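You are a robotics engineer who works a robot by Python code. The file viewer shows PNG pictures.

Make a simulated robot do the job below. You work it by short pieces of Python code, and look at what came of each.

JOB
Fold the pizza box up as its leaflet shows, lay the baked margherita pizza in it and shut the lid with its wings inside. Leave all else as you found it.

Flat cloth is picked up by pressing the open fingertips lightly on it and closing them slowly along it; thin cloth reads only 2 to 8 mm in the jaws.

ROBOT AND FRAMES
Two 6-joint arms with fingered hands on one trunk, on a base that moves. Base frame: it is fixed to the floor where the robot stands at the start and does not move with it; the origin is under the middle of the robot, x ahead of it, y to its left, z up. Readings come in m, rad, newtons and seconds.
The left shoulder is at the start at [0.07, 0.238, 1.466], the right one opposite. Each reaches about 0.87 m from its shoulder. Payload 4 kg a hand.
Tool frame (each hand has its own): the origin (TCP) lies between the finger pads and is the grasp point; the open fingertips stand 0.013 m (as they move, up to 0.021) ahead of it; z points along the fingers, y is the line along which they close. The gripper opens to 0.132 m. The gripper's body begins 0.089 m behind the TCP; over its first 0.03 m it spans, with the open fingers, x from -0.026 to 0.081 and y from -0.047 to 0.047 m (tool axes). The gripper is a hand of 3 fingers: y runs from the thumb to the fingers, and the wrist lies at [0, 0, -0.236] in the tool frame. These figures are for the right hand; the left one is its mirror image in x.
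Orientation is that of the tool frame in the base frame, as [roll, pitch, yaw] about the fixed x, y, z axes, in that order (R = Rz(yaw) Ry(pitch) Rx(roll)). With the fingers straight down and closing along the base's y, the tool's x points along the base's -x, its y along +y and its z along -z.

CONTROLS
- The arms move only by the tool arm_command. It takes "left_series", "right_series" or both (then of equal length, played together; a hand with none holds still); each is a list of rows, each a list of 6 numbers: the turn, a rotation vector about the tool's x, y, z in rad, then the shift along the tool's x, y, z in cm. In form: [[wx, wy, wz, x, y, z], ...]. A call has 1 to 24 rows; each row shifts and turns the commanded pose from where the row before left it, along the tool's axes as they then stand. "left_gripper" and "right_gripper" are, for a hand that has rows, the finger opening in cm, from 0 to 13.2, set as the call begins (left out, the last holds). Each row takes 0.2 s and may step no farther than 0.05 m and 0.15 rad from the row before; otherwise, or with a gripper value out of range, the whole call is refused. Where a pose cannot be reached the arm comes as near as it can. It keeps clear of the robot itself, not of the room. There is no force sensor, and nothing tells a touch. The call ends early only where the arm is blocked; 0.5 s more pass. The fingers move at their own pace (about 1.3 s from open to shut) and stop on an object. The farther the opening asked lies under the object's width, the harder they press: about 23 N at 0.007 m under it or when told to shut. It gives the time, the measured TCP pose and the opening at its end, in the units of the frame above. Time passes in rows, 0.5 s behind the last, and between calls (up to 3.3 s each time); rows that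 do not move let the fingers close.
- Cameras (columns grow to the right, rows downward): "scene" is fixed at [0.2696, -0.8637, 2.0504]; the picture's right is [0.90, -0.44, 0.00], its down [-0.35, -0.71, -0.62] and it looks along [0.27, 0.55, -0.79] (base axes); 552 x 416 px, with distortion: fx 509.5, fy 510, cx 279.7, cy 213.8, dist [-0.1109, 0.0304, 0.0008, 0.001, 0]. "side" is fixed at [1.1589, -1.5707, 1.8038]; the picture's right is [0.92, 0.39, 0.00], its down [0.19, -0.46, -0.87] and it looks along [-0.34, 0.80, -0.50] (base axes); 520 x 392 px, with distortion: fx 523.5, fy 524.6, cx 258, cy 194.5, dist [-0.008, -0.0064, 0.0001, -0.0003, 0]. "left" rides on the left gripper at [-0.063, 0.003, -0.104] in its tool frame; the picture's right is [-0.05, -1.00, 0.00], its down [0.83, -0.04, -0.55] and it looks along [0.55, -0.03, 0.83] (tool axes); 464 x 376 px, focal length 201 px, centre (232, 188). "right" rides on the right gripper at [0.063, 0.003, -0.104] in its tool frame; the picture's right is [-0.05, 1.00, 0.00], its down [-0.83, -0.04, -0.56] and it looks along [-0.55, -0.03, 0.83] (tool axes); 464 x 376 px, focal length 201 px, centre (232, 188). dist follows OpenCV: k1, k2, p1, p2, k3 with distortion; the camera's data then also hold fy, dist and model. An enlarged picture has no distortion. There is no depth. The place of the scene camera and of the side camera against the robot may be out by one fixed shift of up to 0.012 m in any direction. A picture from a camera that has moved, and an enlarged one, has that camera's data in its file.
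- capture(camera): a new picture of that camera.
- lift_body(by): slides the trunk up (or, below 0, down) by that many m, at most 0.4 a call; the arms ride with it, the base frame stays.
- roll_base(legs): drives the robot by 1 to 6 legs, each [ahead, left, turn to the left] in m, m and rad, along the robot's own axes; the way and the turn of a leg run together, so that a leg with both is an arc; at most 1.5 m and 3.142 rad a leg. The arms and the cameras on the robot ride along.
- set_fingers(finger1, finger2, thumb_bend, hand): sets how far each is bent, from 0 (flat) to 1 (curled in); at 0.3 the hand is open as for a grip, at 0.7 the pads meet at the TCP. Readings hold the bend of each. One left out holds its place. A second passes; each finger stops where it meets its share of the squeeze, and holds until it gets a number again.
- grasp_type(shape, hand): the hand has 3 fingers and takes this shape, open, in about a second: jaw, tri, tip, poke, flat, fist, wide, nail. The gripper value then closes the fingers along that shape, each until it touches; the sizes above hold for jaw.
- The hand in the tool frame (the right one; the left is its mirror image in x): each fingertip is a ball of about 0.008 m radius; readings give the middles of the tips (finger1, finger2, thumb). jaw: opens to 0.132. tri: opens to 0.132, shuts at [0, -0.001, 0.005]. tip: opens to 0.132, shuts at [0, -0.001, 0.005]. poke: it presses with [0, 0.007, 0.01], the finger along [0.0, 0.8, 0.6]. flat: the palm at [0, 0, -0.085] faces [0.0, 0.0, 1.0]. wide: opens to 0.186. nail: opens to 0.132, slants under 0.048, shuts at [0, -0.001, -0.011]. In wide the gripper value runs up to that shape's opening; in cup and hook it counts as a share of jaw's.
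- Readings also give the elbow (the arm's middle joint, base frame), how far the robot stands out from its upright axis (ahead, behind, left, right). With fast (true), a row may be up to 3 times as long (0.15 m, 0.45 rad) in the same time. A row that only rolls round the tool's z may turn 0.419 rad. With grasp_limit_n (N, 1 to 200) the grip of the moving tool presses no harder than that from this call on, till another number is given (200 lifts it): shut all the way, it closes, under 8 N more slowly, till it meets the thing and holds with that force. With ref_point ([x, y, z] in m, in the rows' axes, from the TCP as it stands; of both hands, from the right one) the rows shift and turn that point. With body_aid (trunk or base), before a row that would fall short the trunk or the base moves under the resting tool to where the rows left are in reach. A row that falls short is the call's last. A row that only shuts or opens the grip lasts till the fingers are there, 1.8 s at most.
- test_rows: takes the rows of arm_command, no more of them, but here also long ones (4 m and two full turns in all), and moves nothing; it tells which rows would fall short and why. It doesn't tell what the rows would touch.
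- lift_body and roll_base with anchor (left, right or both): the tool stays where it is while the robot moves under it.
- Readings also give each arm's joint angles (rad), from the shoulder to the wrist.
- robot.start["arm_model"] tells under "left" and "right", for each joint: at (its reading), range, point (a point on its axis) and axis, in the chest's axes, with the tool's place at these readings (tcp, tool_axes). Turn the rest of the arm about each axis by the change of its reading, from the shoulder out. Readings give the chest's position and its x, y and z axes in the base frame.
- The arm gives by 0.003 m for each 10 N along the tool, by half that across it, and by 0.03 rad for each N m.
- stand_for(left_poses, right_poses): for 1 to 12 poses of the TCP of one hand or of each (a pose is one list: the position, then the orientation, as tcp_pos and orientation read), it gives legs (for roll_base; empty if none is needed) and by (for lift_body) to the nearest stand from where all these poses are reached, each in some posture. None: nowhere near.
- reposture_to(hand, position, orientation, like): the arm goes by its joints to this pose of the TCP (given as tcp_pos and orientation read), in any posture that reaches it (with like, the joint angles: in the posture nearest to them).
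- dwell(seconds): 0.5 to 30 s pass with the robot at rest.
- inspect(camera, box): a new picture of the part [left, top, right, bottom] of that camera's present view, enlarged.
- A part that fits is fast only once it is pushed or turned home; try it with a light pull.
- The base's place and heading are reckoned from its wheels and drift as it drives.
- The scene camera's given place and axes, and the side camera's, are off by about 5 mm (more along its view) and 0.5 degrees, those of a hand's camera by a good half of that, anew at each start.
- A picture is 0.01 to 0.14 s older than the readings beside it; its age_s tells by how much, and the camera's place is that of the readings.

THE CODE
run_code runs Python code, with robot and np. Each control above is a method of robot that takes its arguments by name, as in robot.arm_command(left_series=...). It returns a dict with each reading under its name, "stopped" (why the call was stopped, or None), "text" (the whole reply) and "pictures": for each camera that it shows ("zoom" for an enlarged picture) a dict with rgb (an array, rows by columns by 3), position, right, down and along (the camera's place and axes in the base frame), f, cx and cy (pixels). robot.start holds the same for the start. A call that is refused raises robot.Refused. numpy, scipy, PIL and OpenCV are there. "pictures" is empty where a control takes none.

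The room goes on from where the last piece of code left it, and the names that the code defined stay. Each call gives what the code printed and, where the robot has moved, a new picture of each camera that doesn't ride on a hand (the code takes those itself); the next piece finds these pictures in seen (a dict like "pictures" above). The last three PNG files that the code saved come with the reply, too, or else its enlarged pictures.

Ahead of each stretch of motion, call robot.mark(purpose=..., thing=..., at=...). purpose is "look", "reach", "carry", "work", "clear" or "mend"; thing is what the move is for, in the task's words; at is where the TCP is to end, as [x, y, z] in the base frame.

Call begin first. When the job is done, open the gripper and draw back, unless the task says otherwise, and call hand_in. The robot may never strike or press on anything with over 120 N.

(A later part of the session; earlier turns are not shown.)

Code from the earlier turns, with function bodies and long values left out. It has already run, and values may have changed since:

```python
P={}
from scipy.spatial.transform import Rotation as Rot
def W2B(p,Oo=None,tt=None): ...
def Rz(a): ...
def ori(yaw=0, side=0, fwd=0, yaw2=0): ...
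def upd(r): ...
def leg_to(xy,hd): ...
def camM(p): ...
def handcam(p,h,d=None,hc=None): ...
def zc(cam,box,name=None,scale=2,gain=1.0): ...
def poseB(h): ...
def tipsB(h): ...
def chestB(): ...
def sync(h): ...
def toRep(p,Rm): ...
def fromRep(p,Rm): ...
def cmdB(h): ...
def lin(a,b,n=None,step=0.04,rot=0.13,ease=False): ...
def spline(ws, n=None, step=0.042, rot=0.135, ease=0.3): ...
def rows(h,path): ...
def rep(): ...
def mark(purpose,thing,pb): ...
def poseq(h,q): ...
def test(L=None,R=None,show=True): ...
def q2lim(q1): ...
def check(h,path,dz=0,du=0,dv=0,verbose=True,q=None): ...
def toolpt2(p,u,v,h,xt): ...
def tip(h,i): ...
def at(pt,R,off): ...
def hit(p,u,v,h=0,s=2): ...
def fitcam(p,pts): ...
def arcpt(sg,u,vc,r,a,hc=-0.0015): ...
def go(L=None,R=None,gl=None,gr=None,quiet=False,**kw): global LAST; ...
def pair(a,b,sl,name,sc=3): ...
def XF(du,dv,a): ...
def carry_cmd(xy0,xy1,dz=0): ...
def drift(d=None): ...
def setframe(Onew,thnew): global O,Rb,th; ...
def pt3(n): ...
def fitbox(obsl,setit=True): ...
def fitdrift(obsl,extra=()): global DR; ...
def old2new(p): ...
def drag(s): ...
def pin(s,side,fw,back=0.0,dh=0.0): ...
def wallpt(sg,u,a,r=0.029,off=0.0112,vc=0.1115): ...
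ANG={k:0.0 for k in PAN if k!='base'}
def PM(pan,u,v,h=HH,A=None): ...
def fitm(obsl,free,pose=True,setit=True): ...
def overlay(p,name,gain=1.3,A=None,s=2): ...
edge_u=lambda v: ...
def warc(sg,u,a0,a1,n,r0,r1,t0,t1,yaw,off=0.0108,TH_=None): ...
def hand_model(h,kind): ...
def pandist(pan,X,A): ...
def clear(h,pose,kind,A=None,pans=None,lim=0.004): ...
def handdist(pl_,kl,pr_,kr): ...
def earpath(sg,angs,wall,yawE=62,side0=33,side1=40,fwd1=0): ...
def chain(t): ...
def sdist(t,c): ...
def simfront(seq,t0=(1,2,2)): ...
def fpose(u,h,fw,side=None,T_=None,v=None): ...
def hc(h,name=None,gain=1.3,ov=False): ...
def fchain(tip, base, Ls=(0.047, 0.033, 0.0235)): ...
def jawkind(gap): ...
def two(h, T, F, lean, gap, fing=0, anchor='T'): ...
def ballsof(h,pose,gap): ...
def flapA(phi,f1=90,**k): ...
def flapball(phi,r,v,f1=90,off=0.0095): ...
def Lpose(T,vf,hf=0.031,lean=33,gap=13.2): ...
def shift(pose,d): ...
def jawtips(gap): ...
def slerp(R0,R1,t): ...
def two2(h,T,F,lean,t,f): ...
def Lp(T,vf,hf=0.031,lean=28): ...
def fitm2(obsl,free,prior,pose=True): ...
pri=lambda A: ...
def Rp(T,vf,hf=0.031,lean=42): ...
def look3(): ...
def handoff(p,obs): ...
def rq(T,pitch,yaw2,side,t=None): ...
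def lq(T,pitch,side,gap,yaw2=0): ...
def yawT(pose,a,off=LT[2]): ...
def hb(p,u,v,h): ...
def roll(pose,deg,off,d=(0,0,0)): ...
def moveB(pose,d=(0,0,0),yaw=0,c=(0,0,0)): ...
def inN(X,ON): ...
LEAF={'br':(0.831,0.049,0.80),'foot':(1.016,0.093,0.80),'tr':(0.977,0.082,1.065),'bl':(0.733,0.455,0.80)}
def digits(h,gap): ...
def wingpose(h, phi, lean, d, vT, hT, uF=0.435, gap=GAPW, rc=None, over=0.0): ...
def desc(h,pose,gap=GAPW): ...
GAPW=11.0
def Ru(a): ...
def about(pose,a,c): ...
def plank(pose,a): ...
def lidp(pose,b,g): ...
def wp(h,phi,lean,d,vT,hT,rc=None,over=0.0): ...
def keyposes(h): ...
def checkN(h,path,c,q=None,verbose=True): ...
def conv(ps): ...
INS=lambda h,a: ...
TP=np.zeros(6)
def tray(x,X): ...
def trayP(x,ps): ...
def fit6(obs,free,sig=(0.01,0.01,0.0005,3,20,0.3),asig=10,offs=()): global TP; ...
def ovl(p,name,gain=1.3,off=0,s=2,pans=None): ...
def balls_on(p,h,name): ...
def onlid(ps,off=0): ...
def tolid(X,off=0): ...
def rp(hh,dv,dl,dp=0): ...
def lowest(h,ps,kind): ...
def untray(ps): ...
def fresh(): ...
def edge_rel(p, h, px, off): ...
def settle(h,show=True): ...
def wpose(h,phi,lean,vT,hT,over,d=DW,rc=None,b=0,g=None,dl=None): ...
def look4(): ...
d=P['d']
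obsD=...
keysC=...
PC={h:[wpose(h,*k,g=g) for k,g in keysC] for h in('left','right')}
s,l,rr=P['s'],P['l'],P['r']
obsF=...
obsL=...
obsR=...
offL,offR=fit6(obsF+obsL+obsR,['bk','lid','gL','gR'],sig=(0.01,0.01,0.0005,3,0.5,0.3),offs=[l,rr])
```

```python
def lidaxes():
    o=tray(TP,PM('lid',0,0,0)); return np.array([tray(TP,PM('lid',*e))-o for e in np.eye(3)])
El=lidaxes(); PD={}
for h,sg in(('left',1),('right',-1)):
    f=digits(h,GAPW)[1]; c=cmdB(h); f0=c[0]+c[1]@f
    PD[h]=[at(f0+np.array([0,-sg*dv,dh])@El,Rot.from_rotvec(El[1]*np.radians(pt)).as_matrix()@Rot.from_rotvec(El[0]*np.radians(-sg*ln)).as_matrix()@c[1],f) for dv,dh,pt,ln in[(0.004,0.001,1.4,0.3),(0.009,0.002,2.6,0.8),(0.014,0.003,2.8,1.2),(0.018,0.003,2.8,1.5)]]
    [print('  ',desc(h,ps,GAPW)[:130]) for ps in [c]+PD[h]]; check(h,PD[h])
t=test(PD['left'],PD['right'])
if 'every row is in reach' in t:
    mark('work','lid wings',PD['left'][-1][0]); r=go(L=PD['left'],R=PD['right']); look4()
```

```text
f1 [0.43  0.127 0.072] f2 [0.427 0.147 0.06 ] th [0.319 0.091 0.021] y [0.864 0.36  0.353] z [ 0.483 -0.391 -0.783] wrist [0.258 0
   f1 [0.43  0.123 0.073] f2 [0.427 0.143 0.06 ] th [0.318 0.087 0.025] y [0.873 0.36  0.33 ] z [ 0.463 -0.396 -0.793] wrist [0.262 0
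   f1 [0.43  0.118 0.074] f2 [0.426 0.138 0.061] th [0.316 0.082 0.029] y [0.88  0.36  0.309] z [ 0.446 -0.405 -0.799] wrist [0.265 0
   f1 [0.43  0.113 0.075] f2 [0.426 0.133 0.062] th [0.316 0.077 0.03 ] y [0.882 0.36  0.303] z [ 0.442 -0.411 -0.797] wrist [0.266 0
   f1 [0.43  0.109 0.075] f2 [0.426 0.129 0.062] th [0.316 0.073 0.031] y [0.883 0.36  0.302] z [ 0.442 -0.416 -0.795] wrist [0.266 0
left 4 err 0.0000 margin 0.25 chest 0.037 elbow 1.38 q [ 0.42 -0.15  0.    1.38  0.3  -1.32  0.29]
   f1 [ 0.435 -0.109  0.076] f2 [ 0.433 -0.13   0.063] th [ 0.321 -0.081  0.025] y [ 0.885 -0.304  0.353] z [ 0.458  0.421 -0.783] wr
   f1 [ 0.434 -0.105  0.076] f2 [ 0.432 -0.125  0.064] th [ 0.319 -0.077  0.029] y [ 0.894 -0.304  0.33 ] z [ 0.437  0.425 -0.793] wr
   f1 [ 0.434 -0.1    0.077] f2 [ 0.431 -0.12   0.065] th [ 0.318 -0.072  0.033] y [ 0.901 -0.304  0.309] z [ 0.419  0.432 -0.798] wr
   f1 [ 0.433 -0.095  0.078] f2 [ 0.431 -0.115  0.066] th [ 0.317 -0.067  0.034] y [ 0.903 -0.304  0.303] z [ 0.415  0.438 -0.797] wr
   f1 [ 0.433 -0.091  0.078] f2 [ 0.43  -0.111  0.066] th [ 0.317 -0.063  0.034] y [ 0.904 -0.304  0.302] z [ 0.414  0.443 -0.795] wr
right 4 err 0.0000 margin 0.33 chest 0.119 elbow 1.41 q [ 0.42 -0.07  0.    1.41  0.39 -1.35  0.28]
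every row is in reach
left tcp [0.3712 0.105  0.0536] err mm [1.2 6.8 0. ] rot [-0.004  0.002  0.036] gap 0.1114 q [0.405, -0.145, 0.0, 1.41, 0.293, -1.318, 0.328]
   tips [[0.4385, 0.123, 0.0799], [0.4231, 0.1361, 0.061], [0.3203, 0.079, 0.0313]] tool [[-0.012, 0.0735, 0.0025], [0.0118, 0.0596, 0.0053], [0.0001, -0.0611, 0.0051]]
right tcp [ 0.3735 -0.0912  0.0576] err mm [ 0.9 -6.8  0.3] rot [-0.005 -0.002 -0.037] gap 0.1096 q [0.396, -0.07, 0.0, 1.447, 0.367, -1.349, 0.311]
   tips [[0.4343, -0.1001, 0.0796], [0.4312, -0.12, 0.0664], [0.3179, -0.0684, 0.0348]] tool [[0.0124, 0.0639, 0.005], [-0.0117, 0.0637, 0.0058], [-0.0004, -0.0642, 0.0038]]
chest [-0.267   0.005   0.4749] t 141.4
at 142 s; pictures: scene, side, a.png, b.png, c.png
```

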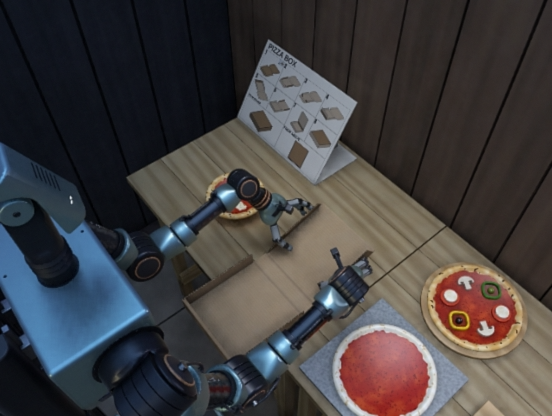

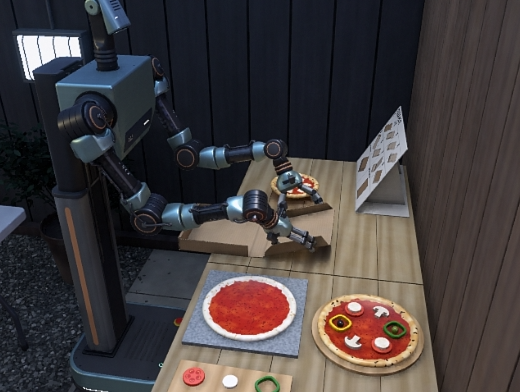

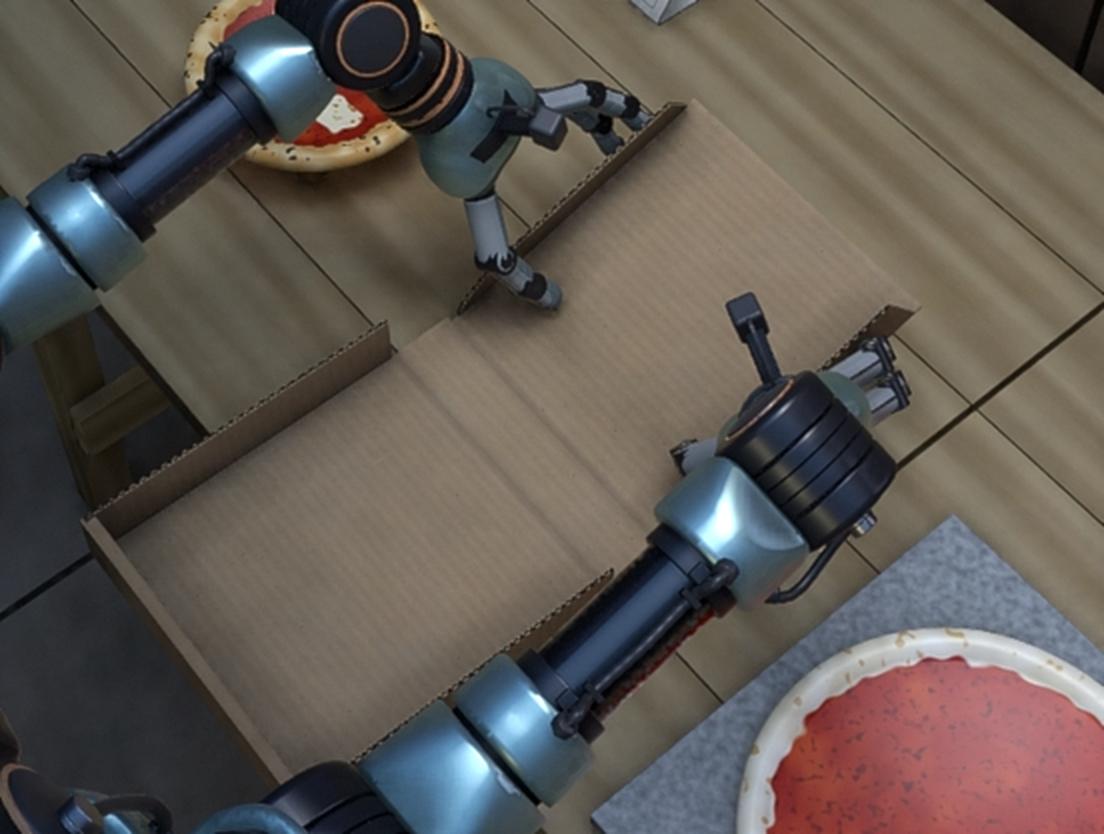

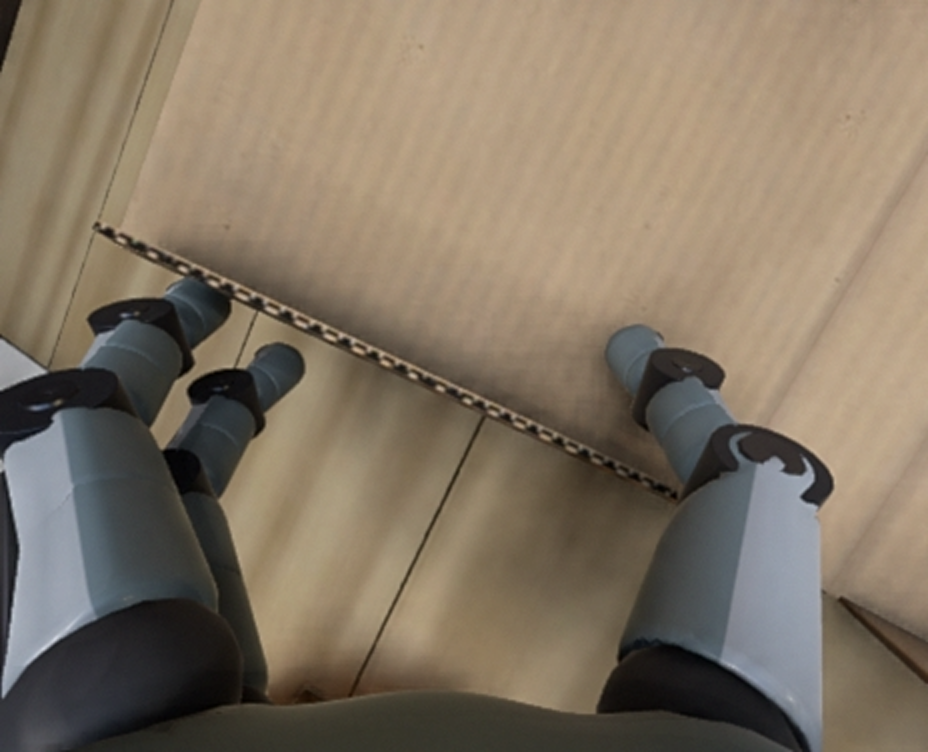

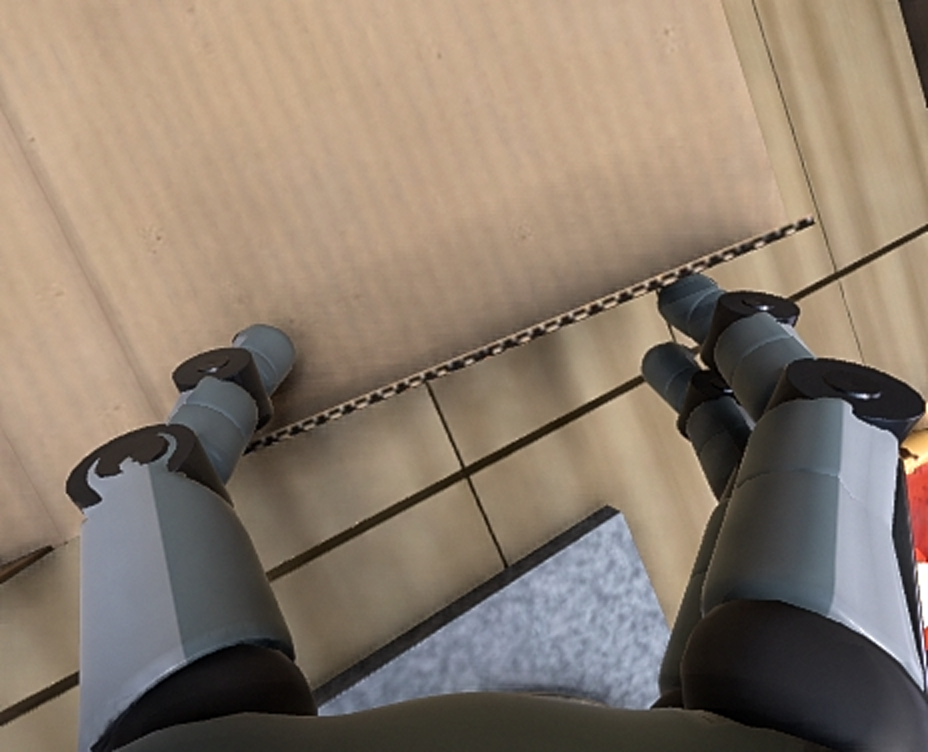

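```python
s,l,rr=P['s'],P['l'],P['r']
P['d']=d=zc('side',[170,180,340,275],'a.png',2,1.5)
obsF=[(s,('gL',0.4767,0.1417),668,102),(s,('gR',0.4767,-0.1417),887,305),(s,('lid',0.4965,0.1075),693,98),(s,('lid',0.4965,-0.1075),919,308),(s,('wL',0.2267,0.1542),385,321),(s,('wR',0.2267,-0.1542),611,568),(s,('bk',0.274,0.1115),447,319),(s,('f1',-0.0467,0.1123),82,521)]
obsL=[(l,('gL',0.4767,0.1417),96,226),(l,('wL',0.2267,0.1542),841,598)]
obsR=[(rr,('gR',0.4767,-0.1417),813,220),(rr,('wR',0.2267,-0.1542),52,548)]
ANG.update(gL=95,gR=95)
offL,offR=fit6(obsF+obsL+obsR,['bk','lid','gL','gR'],sig=(0.01,0.01,0.0005,3,0.5,0.3),offs=[l,rr]); settle('left'); settle('right')
print('left\n',tolid(tipsB('left'),offL),'\nright\n',tolid(tipsB('right'),offR))
ovl(l,'b.png',1.3,offL); ovl(rr,'c.png',1.3,offR); ovl(P['d'],'a.png',1.5)
```

```text
tray [ 0.4 10.5 -1. ] [ 0.1  -0.82 -0.22] {'bk': 6.5, 'lid': 13.3, 'gL': 88.3, 'gR': 90.2} offs [array([16.8, -6.1, -7.7]), array([17.4,  4.3, -8. ])]
res [-6.6 -4.9  3.3  1.5  0.2  2.5  1.2 -1.7  2.2  2.1  1.6  0.6 -0.2  0.1 -0.  -2.   1.5 -2.8 -1.2  3.2 -0.7 -1.4  0.3  1.7]
left settled by mm [-0.9 -2.3  0.1] err to cmd [0.3 4.5 0.1]
right settled by mm [0.4 0.3 0.2] err to cmd [ 1.3 -6.5  0.6]
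left
 [[0.4415 0.1151 0.0338]
 [0.4208 0.1284 0.021 ]
 [0.3137 0.0718 0.0264]] 
right
 [[ 0.4375 -0.1152  0.0344]
 [ 0.4303 -0.135   0.0228]
 [ 0.3128 -0.0837  0.0302]]
at 142 s; pictures: b.png, c.png, a.png
```

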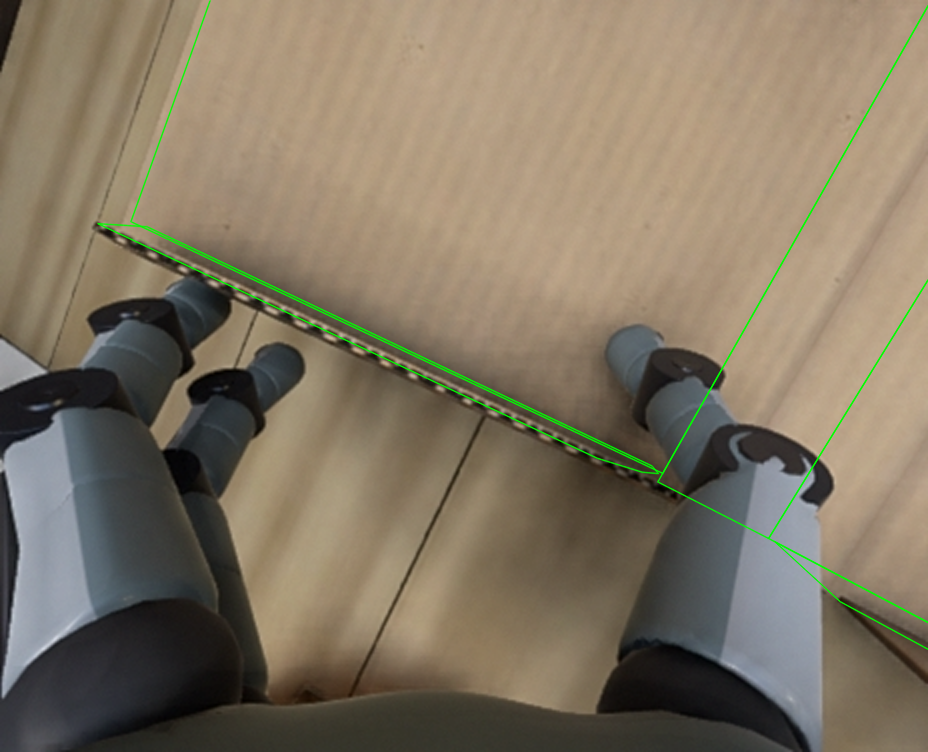

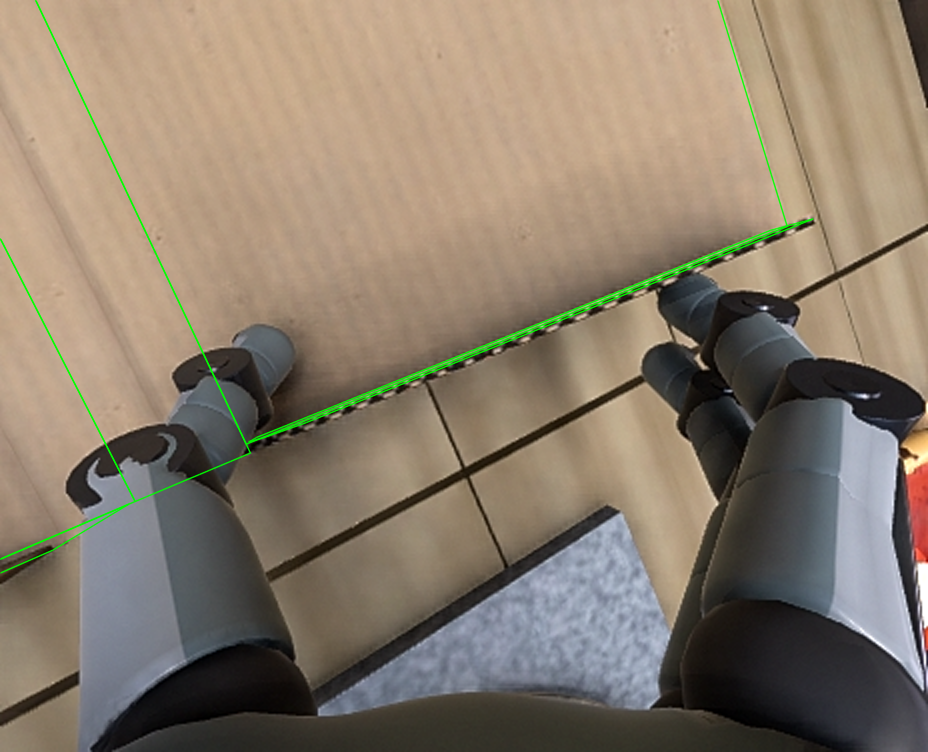

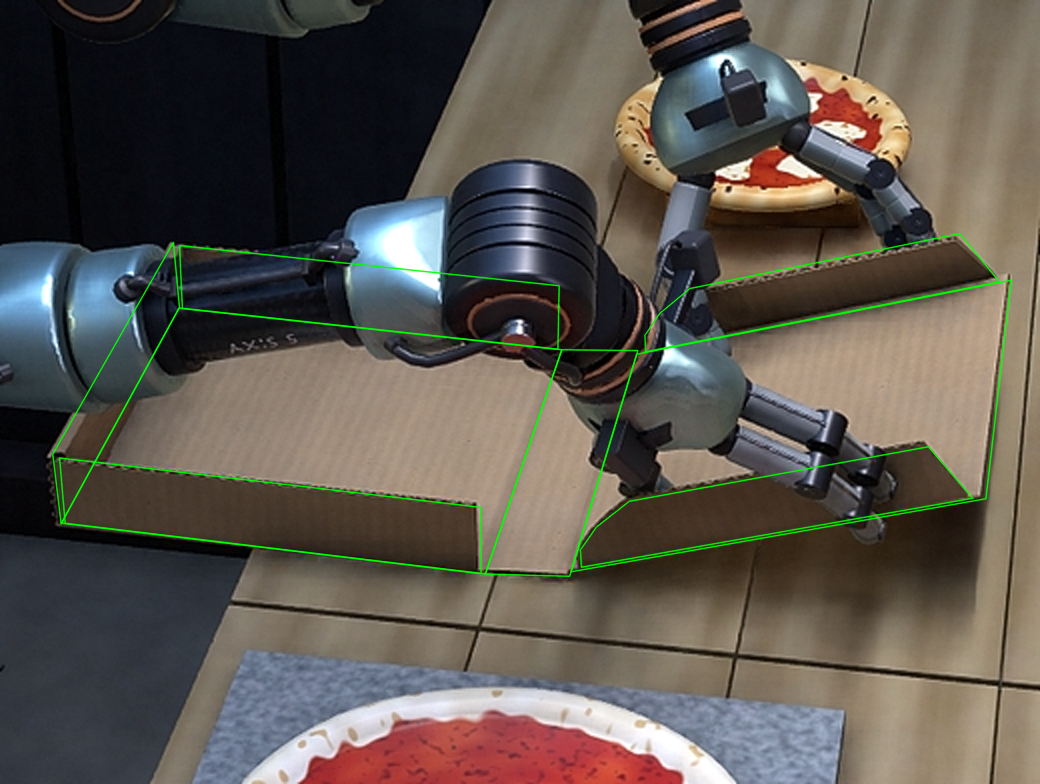

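```python
obsD=[(d,('gL',0.4767,0.1417),958,234),(d,('lid',0.4965,0.1075),1008,275),(d,('gR',0.4767,-0.1417),923,442),(d,('lid',0.4965,-0.1075),984,496),(d,('wR',0.2267,-0.1542),477,503),(d,('bk',0.274,-0.1115),567,572),(d,('f1',-0.002,-0.1123),53,521),(d,('f1',-0.0467,-0.1123),48,455)]
obsL=[(l,('gL',0.4767,0.1417),96,226)]; obsR=[(rr,('gR',0.4767,-0.1417),813,220)]
offL,offR=fit6(obsF+obsD+obsL+obsR,['bk','lid','gL','gR'],sig=(0.01,0.01,0.0005,3,0.5,0.3),offs=[l,rr])
print('left\n',tolid(tipsB('left'),offL),'\nright\n',tolid(tipsB('right'),offR))
ovl(l,'b.png',1.3,offL); ovl(rr,'c.png',1.3,offR)
```

```text
tray [-1.1 10.1  0.8] [ 0.04 -0.28  0.04] {'bk': 5.5, 'lid': 13.8, 'gL': 97.8, 'gR': 93.8} offs [array([ 0.1, -0.8, -0. ]), array([0.8, 3.9, 1. ])]
res [-0.7 -0.2  0.8 -0.1  0.1  1.5  1.3 -1.1  0.4  1.3 -0.   1.5 -1.3 -0.8 -2.5 -0.8 -1.7  0.7  0.6  0.5  2.1 -0.8 -1.7 -0.5 -0.9  0.5 -1.   0.9  4.5  2.   0.2
 -1.6 -0.   0.   0.   0.1]
left
 [[0.455  0.111  0.0175]
 [0.4343 0.1241 0.0046]
 [0.3273 0.0673 0.0104]] 
right
 [[ 0.4511 -0.1137  0.0179]
 [ 0.4439 -0.1335  0.0063]
 [ 0.3263 -0.0825  0.0136]]
at 142 s; pictures: b.png, c.png
```

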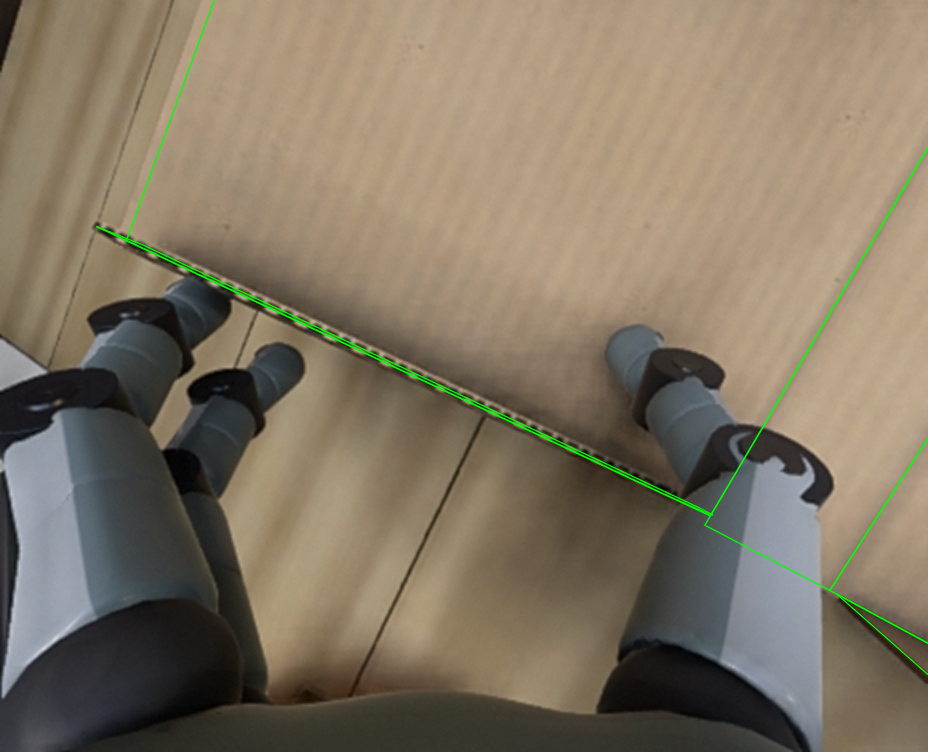

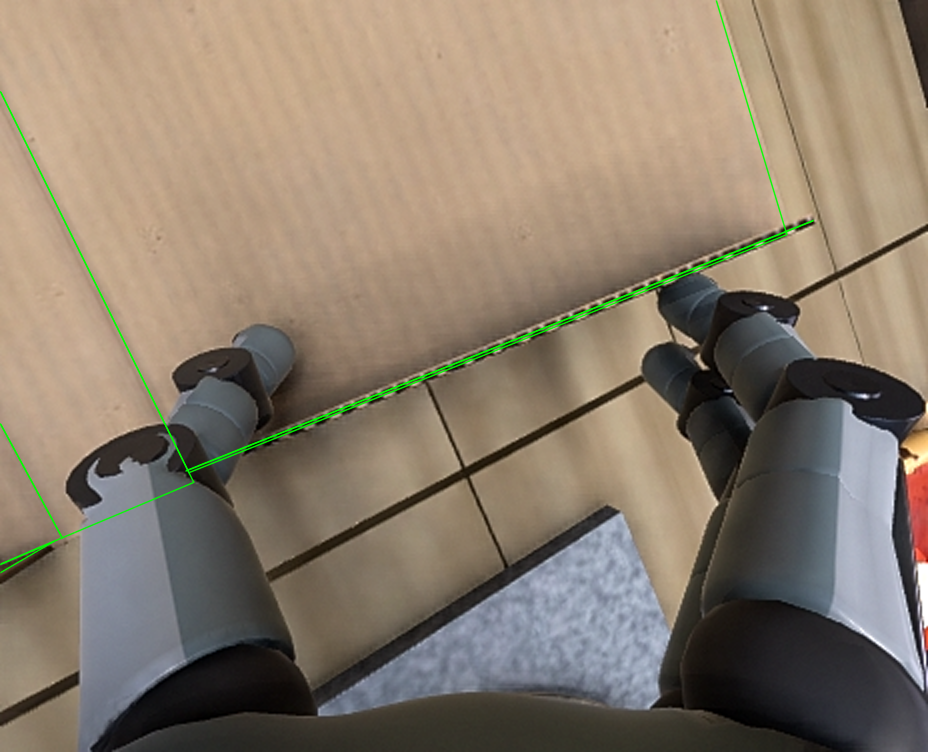

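```python
PZ=W2B(np.array([0.578,0.095,0.838])); print('pizza',PZ,{k:np.round(W2B(np.array(v)),3) for k,v in LEAF.items()})
def pzpose(c,ang,e,lean,hb):
    # closing axis at ang from u (toward left), palm offset e toward front-left, ball centres at height hb
    y=np.array([np.cos(np.radians(ang)),np.sin(np.radians(ang)),0]); sde=np.array([-y[1],y[0],0])
    R=Rot.from_rotvec(-y*np.radians(lean)).as_matrix()@Rz(ang)@ori(-90,0,0)
    return at(np.array([c[0],c[1],hb])+e*sde,R,(0,0,-0.013))
print(pzpose(PZ,40,0.015,8,0.036)[1])
for du,vb in[(0.15,0.05),(0.17,0.05),(0.185,0.05),(0.17,0.07),(0.185,0.07),(0.2,0.06)]:
    print(du,vb)
    for ang,lean in((40,8),(-40,8),(0,8)):
        check('left',[pzpose((0.115+du,vb),ang,0.015,lean,hb) for hb in(0.07,0.008)])
for ang in(40,-40,0): check('left',[pzpose(PZ,ang,0.015,8,hb) for hb in(0.09,0.036)])
```

```text
pizza [0.3188 0.3311 0.0357] {'br': array([ 0.556,  0.231, -0.002]), 'foot': array([ 0.746,  0.233, -0.002]), 'tr': array([0.705, 0.231, 0.263]), 'bl': array([ 0.549,  0.648, -0.002])}
[[-0.6365  0.766   0.0895]
 [ 0.7586  0.6428 -0.1066]
 [-0.1392 -0.     -0.9903]]
0.15 0.05
left 2 err 0.0179 margin 0.00 chest -0.231 elbow 1.35 q [ 0.35 -0.4   0.    1.35 -0.26 -1.63  0.77]
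left 2 err 0.0000 margin 0.01 chest -0.152 elbow 1.04 q [ 0.57 -0.35  0.    1.04 -0.18 -1.71 -0.54]
left 2 err 0.0017 margin 0.00 chest -0.199 elbow 1.24 q [ 0.44 -0.37  0.    1.24 -0.2  -1.68  0.11]
0.17 0.05
left 2 err 0.0108 margin 0.00 chest -0.215 elbow 1.27 q [ 0.41 -0.4   0.    1.27 -0.27 -1.6   0.8 ]
left 2 err 0.0000 margin 0.04 chest -0.102 elbow 0.90 q [ 0.66 -0.33  0.    0.9  -0.14 -1.66 -0.52]
left 2 err 0.0000 margin 0.02 chest -0.157 elbow 1.12 q [ 0.52 -0.34  0.    1.12 -0.16 -1.65  0.13]
0.185 0.05
left 2 err 0.0053 margin 0.00 chest -0.190 elbow 1.19 q [ 0.47 -0.38  0.    1.19 -0.25 -1.58  0.82]
left 2 err 0.0000 margin 0.06 chest -0.065 elbow 0.77 q [ 0.74 -0.31  0.    0.77 -0.11 -1.6  -0.5 ]
left 2 err 0.0000 margin 0.04 chest -0.120 elbow 1.03 q [ 0.58 -0.33  0.    1.03 -0.14 -1.61  0.15]
0.17 0.07
left 2 err 0.0003 margin 0.00 chest -0.209 elbow 1.30 q [ 0.4  -0.36  0.    1.3  -0.24 -1.62  0.78]
left 2 err 0.0000 margin 0.08 chest -0.070 elbow 0.95 q [ 0.64 -0.3   0.    0.95 -0.12 -1.68 -0.54]
left 2 err 0.0000 margin 0.06 chest -0.118 elbow 1.16 q [ 0.51 -0.31  0.    1.16 -0.13 -1.67  0.11]
0.185 0.07
left 2 err 0.0000 margin 0.02 chest -0.175 elbow 1.22 q [ 0.46 -0.34  0.    1.22 -0.21 -1.6   0.8 ]
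left 2 err 0.0000 margin 0.09 chest -0.035 elbow 0.82 q [ 0.71 -0.28  0.    0.82 -0.09 -1.63 -0.53]
left 2 err 0.0000 margin 0.08 chest -0.084 elbow 1.07 q [ 0.57 -0.29  0.    1.07 -0.11 -1.64  0.12]
0.2 0.06
left 2 err 0.0000 margin 0.02 chest -0.158 elbow 1.12 q [ 0.52 -0.34  0.    1.12 -0.21 -1.56  0.82]
left 2 err 0.0000 margin 0.09 chest -0.016 elbow 0.64 q [ 0.82 -0.28  0.    0.64 -0.07 -1.55 -0.5 ]
left 2 err 0.0000 margin 0.08 chest -0.067 elbow 0.94 q [ 0.64 -0.29  0.    0.94 -0.1  -1.59  0.15]
left 2 err 0.0000 margin 0.17 chest 0.459 elbow 1.23 q [ 0.54  0.24  0.    1.23  0.32 -1.69  0.61]
left 2 err 0.0000 margin 0.13 chest 0.483 elbow 0.81 q [ 0.79  0.19  0.    0.81  0.22 -1.71 -0.85]
left 2 err 0.0000 margin 0.14 chest 0.490 elbow 1.03 q [ 0.66  0.23  0.    1.03  0.32 -1.72 -0.13]
at 142 s; pictures: none, as the robot has not moved
```

```python
TP0=TP.copy(); TP0[2]=0; TP0[4:]=0; b0,g0=5.5,13.6
def lidF(tp,b,g): return trayP(tp,lidp((np.zeros(3),np.eye(3)),b,g))
def rel(F,ps): return (F[1].T@(ps[0]-F[0]),F[1].T@ps[1])
def absl(F,ps): return (F[0]+F[1]@ps[0],F[1]@ps[1])
G0={h:rel(lidF(TP0,b0,g0),cmdB(h)) for h in('left','right')}
def grip7(h,out,lean,piv,tp,tot,fr=0.44):
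    sg=1 if h=='left' else -1; t,f,a=digits(h,GAPW); p_,R_=G0[h]; F_=p_+R_@f+[0,sg*out,0]; ax=R_@(f-t); ax/=np.linalg.norm(ax)
    R_=Rot.from_rotvec([0,np.radians(piv),0]).as_matrix()@Rot.from_rotvec(-sg*ax*np.radians(lean)).as_matrix()@R_
    return absl(lidF(tp,fr*tot,(1-fr)*tot),at(F_,R_,f))
def tpm(s): return TP0+np.array([0.15,0.018,0,0,0,0])*s
S7=[(0.003,0,0,0.06,20,0.32),(0.006,0,0,0.20,23,0.36),(0.007,0.5,0,0.38,27,0.39),(0.007,1,0,0.56,32,0.41),(0.007,2,0,0.73,38,0.42),(0.007,3,0,0.87,45,0.43),(0.007,4,0,0.96,52,0.44),(0.007,5,0,1,59,0.44),
    (0.007,6,0,1,66,0.44),(0.007,8,0,1,73,0.44),(0.007,10,0,1,80,0.44),(0.007,12,1,1,87,0.44),(0.007,14,4,1,94,0.43),(0.007,16,9,1,101,0.425),(0.007,17,14,1,106,0.425)]
P7={h:[grip7(h,o,ln,pv,tpm(s),tot,fr) for o,ln,pv,s,tot,fr in S7] for h in('left','right')}
for h in P7:
    o=check(h,P7[h]); print([round(float(q[1]-q2lim(q[0])),2) for q in o],[round(float(q[3]),2) for q in o],[round(float(q[5]),2) for q in o],[round(float(q[4]),2) for q in o])
for ps in P7['right'][::2]: print(desc('right',ps,GAPW),lowest('right',ps,jawkind(GAPW)))
pp=[cmdB('left')]+P7['left']; print([round(float(np.linalg.norm(a[0]-b[0])),3) for a,b in zip(pp[:-1],pp[1:])],[round(float(Rot.from_matrix(a[1].T@b[1]).magnitude()),2) for a,b in zip(pp[:-1],pp[1:])])
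t=test(P7['left'],P7['right'])
```

```text
left 15 err 0.0000 margin 0.26 chest 0.054 elbow 1.14 q [ 0.18  0.04  0.    1.18  2.13 -0.89 -1.81]
[0.05, 0.08, 0.11, 0.13, 0.14, 0.15, 0.15, 0.14, 0.13, 0.15, 0.17, 0.18, 0.19, 0.21, 0.21] [1.35, 1.31, 1.26, 1.21, 1.18, 1.18, 1.2, 1.23, 1.27, 1.25, 1.21, 1.17, 1.14, 1.15, 1.18] [-1.3, -1.24, -1.16, -1.06, -0.95, -0.84, -0.74, -0.65, -0.59, -0.58, -0.63, -0.72, -0.81, -0.88, -0.89] [0.31, 0.34, 0.38, 0.43, 0.51, 0.61, 0.75, 0.92, 1.14, 1.45, 1.76, 1.97, 2.08, 2.12, 2.13]
right 15 err 0.0000 margin 0.34 chest 0.127 elbow 1.22 q [ 0.12  0.03  0.    1.29  2.05 -0.83 -1.78]
[0.13, 0.14, 0.15, 0.16, 0.16, 0.15, 0.15, 0.13, 0.13, 0.14, 0.16, 0.17, 0.18, 0.2, 0.2] [1.38, 1.34, 1.29, 1.25, 1.22, 1.22, 1.25, 1.29, 1.33, 1.33, 1.3, 1.27, 1.25, 1.26, 1.29] [-1.33, -1.27, -1.19, -1.09, -0.98, -0.87, -0.77, -0.68, -0.61, -0.58, -0.6, -0.67, -0.75, -0.81, -0.83] [0.4, 0.41, 0.43, 0.46, 0.51, 0.59, 0.7, 0.84, 1.04, 1.33, 1.64, 1.87, 1.99, 2.04, 2.05]
f1 [ 0.441 -0.093  0.082] f2 [ 0.438 -0.113  0.069] th [ 0.325 -0.065  0.036] y [ 0.899 -0.304  0.316] z [ 0.427  0.443 -0.788] wrist [ 0.28  -0.191  0.246] ('th.tip', array([ 0.325, -0.065,  0.026]))
f1 [ 0.478 -0.091  0.104] f2 [ 0.477 -0.111  0.09 ] th [ 0.369 -0.063  0.044] y [ 0.854 -0.304  0.423] z [ 0.519  0.45  -0.726] wrist [ 0.298 -0.191  0.246] ('th.tip', array([ 0.369, -0.063,  0.034]))
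f1 [ 0.508 -0.085  0.134] f2 [ 0.51  -0.105  0.121] th [ 0.412 -0.057  0.055] y [ 0.759 -0.303  0.576] z [ 0.644  0.473 -0.601] wrist [ 0.306 -0.19   0.236] ('th.tip', array([ 0.412, -0.057,  0.045]))
f1 [ 0.507 -0.081  0.166] f2 [ 0.513 -0.1    0.154] th [ 0.434 -0.053  0.066] y [ 0.6   -0.301  0.741] z [ 0.76   0.503 -0.411] wrist [ 0.289 -0.193  0.213] ('th.tip', array([ 0.434, -0.053,  0.057]))
f1 [ 0.472 -0.08   0.189] f2 [ 0.481 -0.099  0.178] th [ 0.425 -0.052  0.074] y [ 0.406 -0.3    0.863] z [ 0.823  0.531 -0.202] wrist [ 0.253 -0.199  0.178] ('th.tip', array([ 0.425, -0.052,  0.065]))
f1 [ 0.427 -0.08   0.201] f2 [ 0.44  -0.098  0.193] th [ 0.409 -0.052  0.078] y [ 0.19  -0.297  0.936] z [0.809 0.587 0.022] wrist [ 0.226 -0.212  0.133] ('th.2', array([ 0.39 , -0.065,  0.065]))
f1 [ 0.381 -0.08   0.202] f2 [ 0.397 -0.097  0.196] th [ 0.385 -0.052  0.078] y [ 0.03  -0.293  0.956] z [0.749 0.64  0.172] wrist [ 0.207 -0.225  0.098] ('wrist', array([ 0.207, -0.225,  0.048]))
f1 [ 0.343 -0.08   0.195] f2 [ 0.36  -0.096  0.19 ] th [ 0.351 -0.052  0.071] y [ 0.001 -0.29   0.957] z [0.706 0.678 0.205] wrist [ 0.181 -0.234  0.082] ('wrist', array([ 0.181, -0.234,  0.032]))
[0.009, 0.02, 0.024, 0.023, 0.02, 0.015, 0.01, 0.011, 0.015, 0.015, 0.015, 0.016, 0.017, 0.02, 0.016] [0.02, 0.05, 0.07, 0.09, 0.11, 0.13, 0.13, 0.13, 0.13, 0.14, 0.14, 0.12, 0.09, 0.06, 0.02]
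every row is in reach
at 142 s; pictures: scene, side
```

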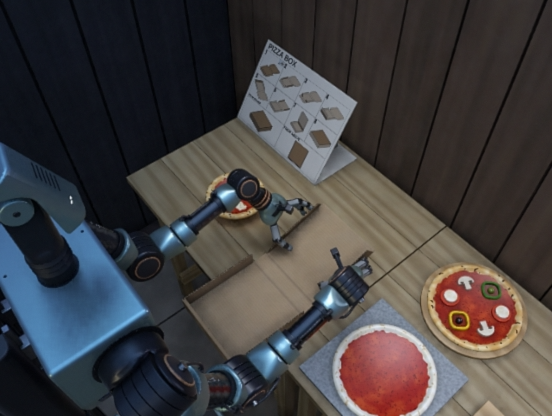

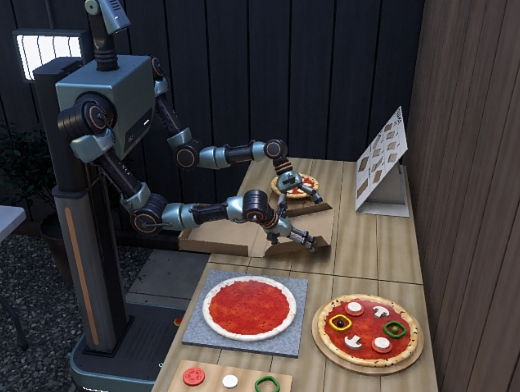

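```python
S7=[(0.003,0,0,0.06,20,0.32),(0.006,0,0,0.20,23,0.36),(0.007,0.5,0,0.38,27,0.39),(0.007,1,0,0.56,32,0.41),(0.007,1.5,0,0.73,38,0.42),(0.007,2,0,0.87,45,0.43),(0.007,3,0,0.96,52,0.44),(0.007,4,0,1,59,0.44),
    (0.007,5,0,1,66,0.44),(0.007,6,0,1,73,0.44),(0.007,7,3,1,80,0.435),(0.007,8,8.5,1,87,0.425),(0.007,9,15.5,1,94,0.42),(0.007,10,23,1,101,0.415),(0.007,10,28.5,1,106,0.415)]
P7={h:[grip7(h,o,ln,pv,tpm(s),tot,fr) for o,ln,pv,s,tot,fr in S7] for h in('left','right')}
for h in P7:
    o=check(h,P7[h]); print([round(float(q[1]-q2lim(q[0])),2) for q in o])
for ps,k in list(zip(P7['right'],S7))[8::2]:
    tp=tpm(k[3]); loc=(ps[0]-tp[:3],ps[1]); A=dict(ANG,bk=k[4]*k[5],lid=k[4]*(1-k[5]),gL=80,gR=80)
    print(desc('right',ps,GAPW)[-28:],lowest('right',ps,jawkind(GAPW)),clear('right',loc,jawkind(GAPW),A,['wR','base','bk','lid','gR'],0.004))
t=test(P7['left'],P7['right'])
if 'every row is in reach' in t:
    mark('work','pizza box lid',P7['left'][-1][0]); r=go(L=P7['left'],R=P7['right'])
    P['d']=zc('side',[190,130,360,275],'a.png',2,1.5); P['s']=zc('scene',[200,130,420,340],'b.png',2,1.2); P['l']=hc('left','c.png',1.3); P['r']=hc('right',None,1.3)
```

```text
left 15 err 0.0000 margin 0.26 chest 0.054 elbow 1.19 q [ 0.    0.    0.    1.57  1.6  -0.62 -1.16]
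[0.05, 0.08, 0.11, 0.13, 0.14, 0.14, 0.14, 0.13, 0.13, 0.14, 0.14, 0.15, 0.16, 0.17, 0.17]
right 15 err 0.0000 margin 0.34 chest 0.119 elbow 1.23 q [-0.03 -0.02  0.    1.64  1.48 -0.6  -1.11]
[0.13, 0.14, 0.15, 0.16, 0.16, 0.15, 0.14, 0.12, 0.12, 0.13, 0.13, 0.14, 0.14, 0.15, 0.15]
wrist [ 0.251 -0.196  0.179] ('th.tip', array([ 0.425, -0.052,  0.065])) {'gR:f1.2': -9.2, 'gR:f1.tip': -8.3}
wrist [ 0.216 -0.202  0.147] ('th.2', array([ 0.383, -0.064,  0.067])) {'gR:f1.2': -8.9, 'gR:f1.tip': -8.3}
wrist [ 0.177 -0.209  0.14 ] ('th.2', array([ 0.341, -0.065,  0.066])) {'gR:f1.2': -8.7, 'gR:f1.tip': -8.3}
wrist [ 0.14  -0.212  0.135] ('th.2', array([ 0.301, -0.065,  0.059])) {'gR:f1.2': -8.6, 'gR:f1.tip': -8.3}
every row is in reach
left tcp [0.3344 0.1245 0.1281] err mm [-0.7  1.3 -0.4] rot [-0.002 -0.004  0.001] gap 0.1102 q [-0.007, 0.003, 0.0, 1.581, 1.607, -0.62, -1.169]
   tips [[0.3467, 0.1354, 0.1903], [0.3589, 0.1524, 0.1808], [0.3241, 0.1, 0.0701]] tool [[-0.0113, 0.0631, 0.0054], [0.0117, 0.0631, 0.0058], [0.0004, -0.0637, 0.004]]
right tcp [ 0.3322 -0.0717  0.1311] err mm [ 0.8  2.1 -0.2] rot [-0.003 -0.005 -0.002] gap 0.1107 q [-0.038, -0.031, 0.0, 1.642, 1.471, -0.606, -1.115]
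   tips [[0.3445, -0.078, 0.1937], [0.3577, -0.0959, 0.1859], [0.321, -0.0499, 0.0712]] tool [[0.0118, 0.0627, 0.0055], [-0.0117, 0.0637, 0.0058], [0.0003, -0.0646, 0.0043]]
chest [-0.2686  0.0056  0.4739] t 145.6
at 146 s; pictures: scene, side, a.png, b.png, c.png
```

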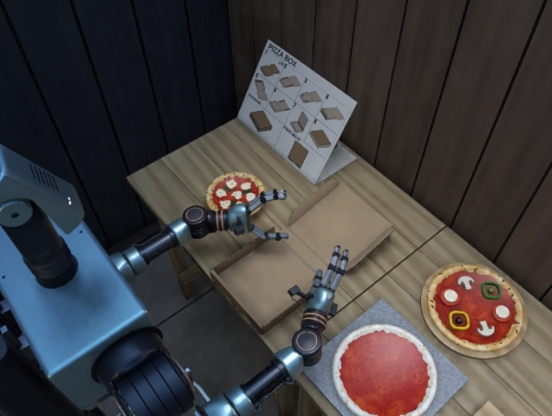

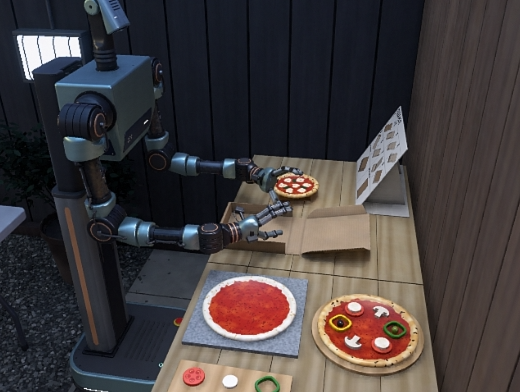

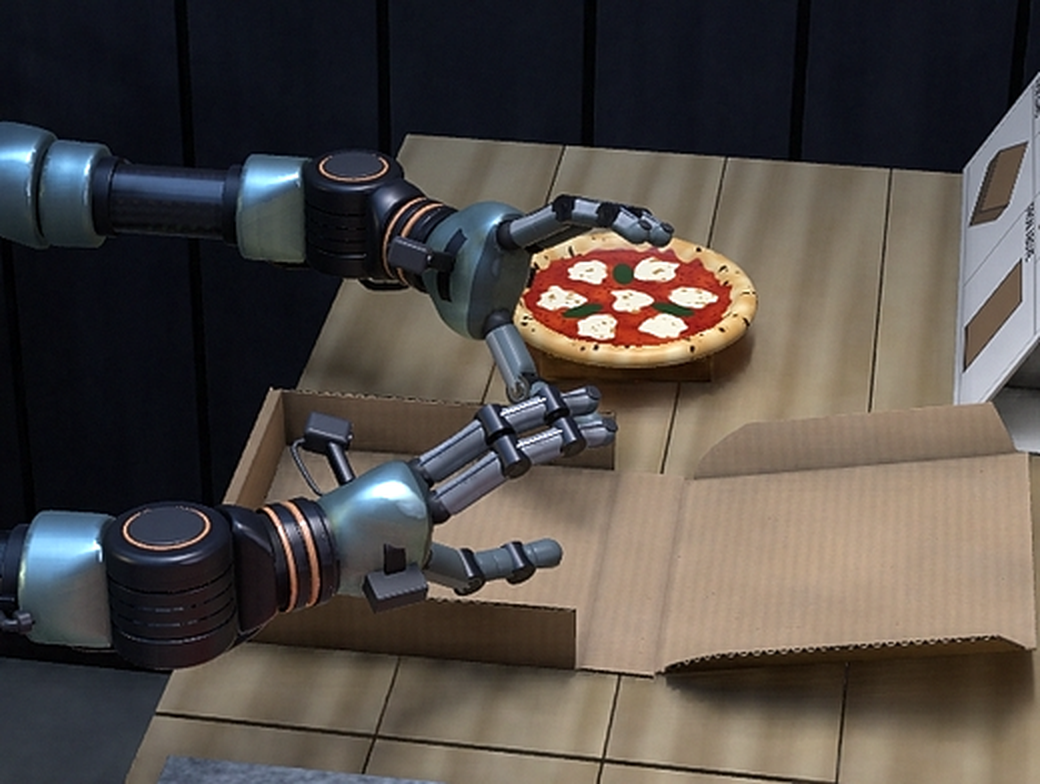

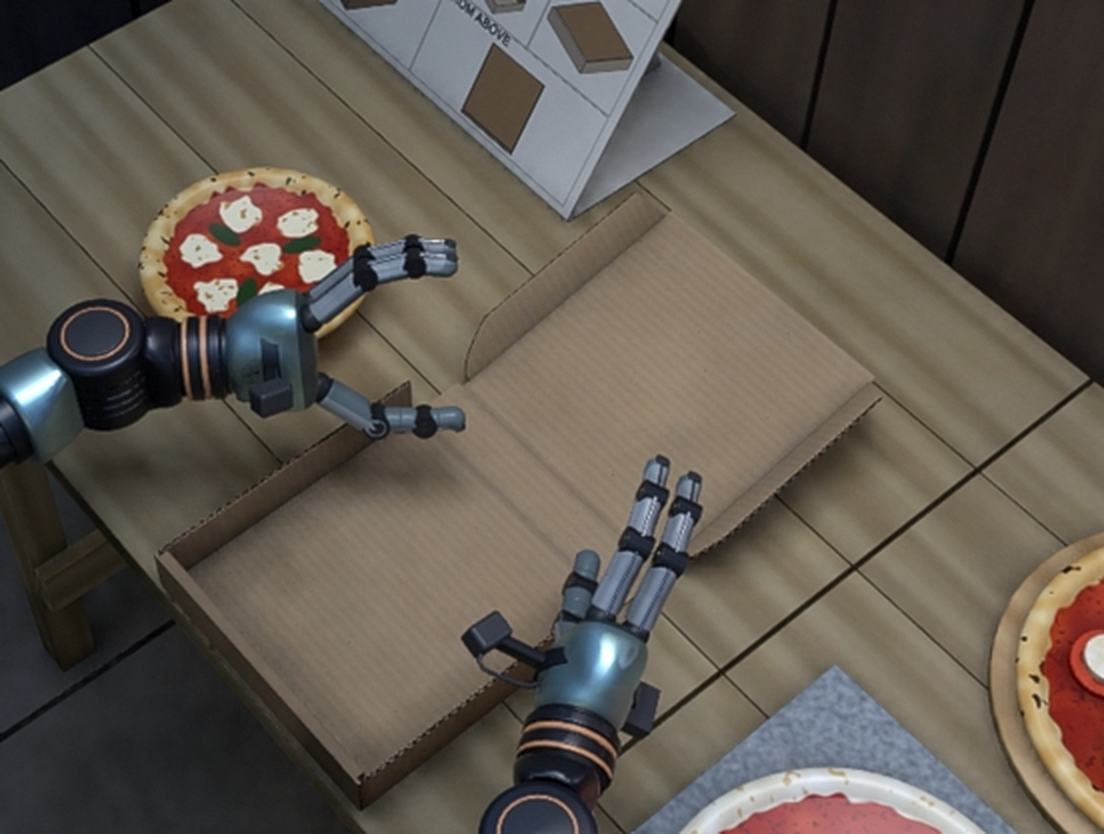

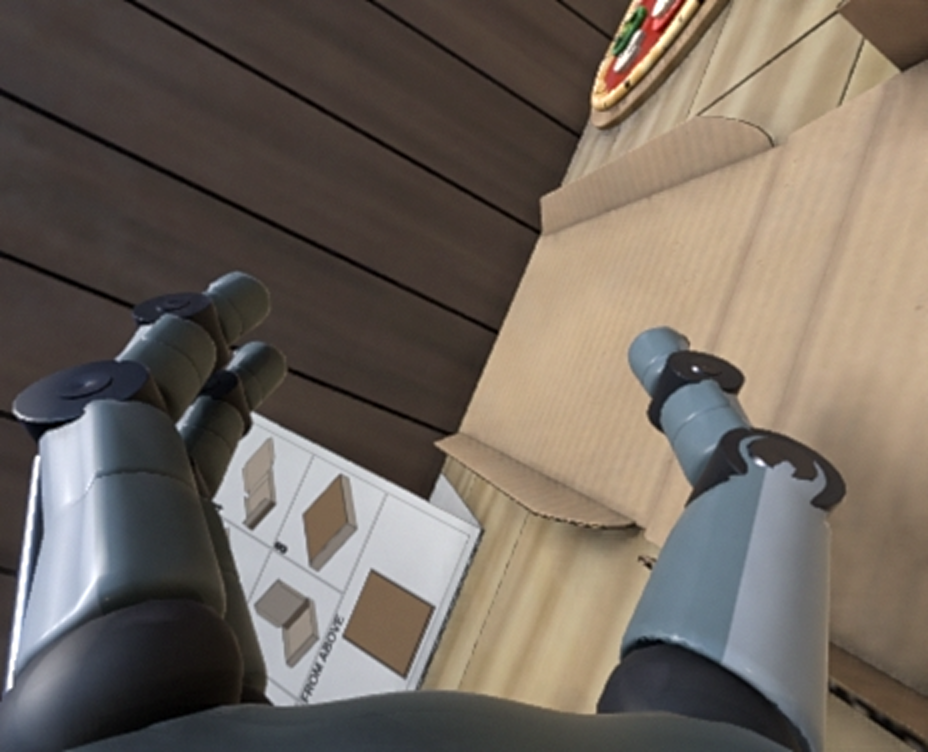

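```python
s,d,l=P['s'],P['d'],P['l']
obsF=[(s,('gL',0.4767,0.1417),637,193),(s,('gR',0.4767,-0.1417),881,399),(s,('lid',0.4965,0.1075),666,213),(s,('lid',0.4965,-0.1075),874,380),(s,('wL',0.2267,0.1542),408,382),(s,('f1',-0.0467,0.1123),157,553),(s,('f1',-0.0467,-0.1123),359,780),(s,('f1',-0.002,-0.1123),362,806),
(d,('gL',0.4767,0.1417),991,403),(d,('lid',0.4965,0.1075),1028,454),(d,('lid',0.4965,-0.1075),1034,648),(d,('gR',0.4767,-0.1417),1001,636),(d,('wL',0.2267,0.1542),616,412),(d,('wR',0.2267,-0.1542),575,608),(d,('wR',0.2267,-0.1115),576,668),(d,('bk',0.274,-0.1115),654,674),(d,('f1',-0.0467,0.1123),272,389)]
obsL=[(l,('gL',0.4767,0.1417),436,445),(l,('gR',0.4767,-0.1417),541,197),(l,('lid',0.4965,-0.1075),542,232)]
TP[:]=[0.12,0.02,0,0,0,0]; ANG.update(bk=3,lid=12,gL=55,gR=55)
offL,=fit6(obsF+obsL,['bk','lid','gL','gR','wL','wR'],sig=(0.05,0.05,0.0005,5,0.3,0.3),asig=20,offs=[l])
ovl(d,'a.png',1.5); ovl(s,'b.png',1.2); ovl(P['r'],'c.png',1.3)
```

```text
tray [110.6  43.1   0.5] [ 1.64 -0.01 -0.36] {'bk': -0.4, 'lid': 10.9, 'gL': 57.4, 'gR': 46.2, 'wL': 86.3, 'wR': 89.5} offs [array([-4.8,  0.5,  2.8])]
res [-2.6  0.4 -0.5 -1.8  4.5 -0.4 -0.1 -2.2 -0.9 -1.2 -2.6  0.6 -1.8  1.4 -0.4  3.7  1.4  0.6  0.4  0.9  3.2 -0.4 -2.3  0.6 -0.   2.5  1.7  0.3 -0.7 -0.6  0.7
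  1.  -0.6 -2.4 -0.6 -1.7  1.4 -1.6 -0.6  3.7]
at 146 s; pictures: a.png, b.png, c.png
```

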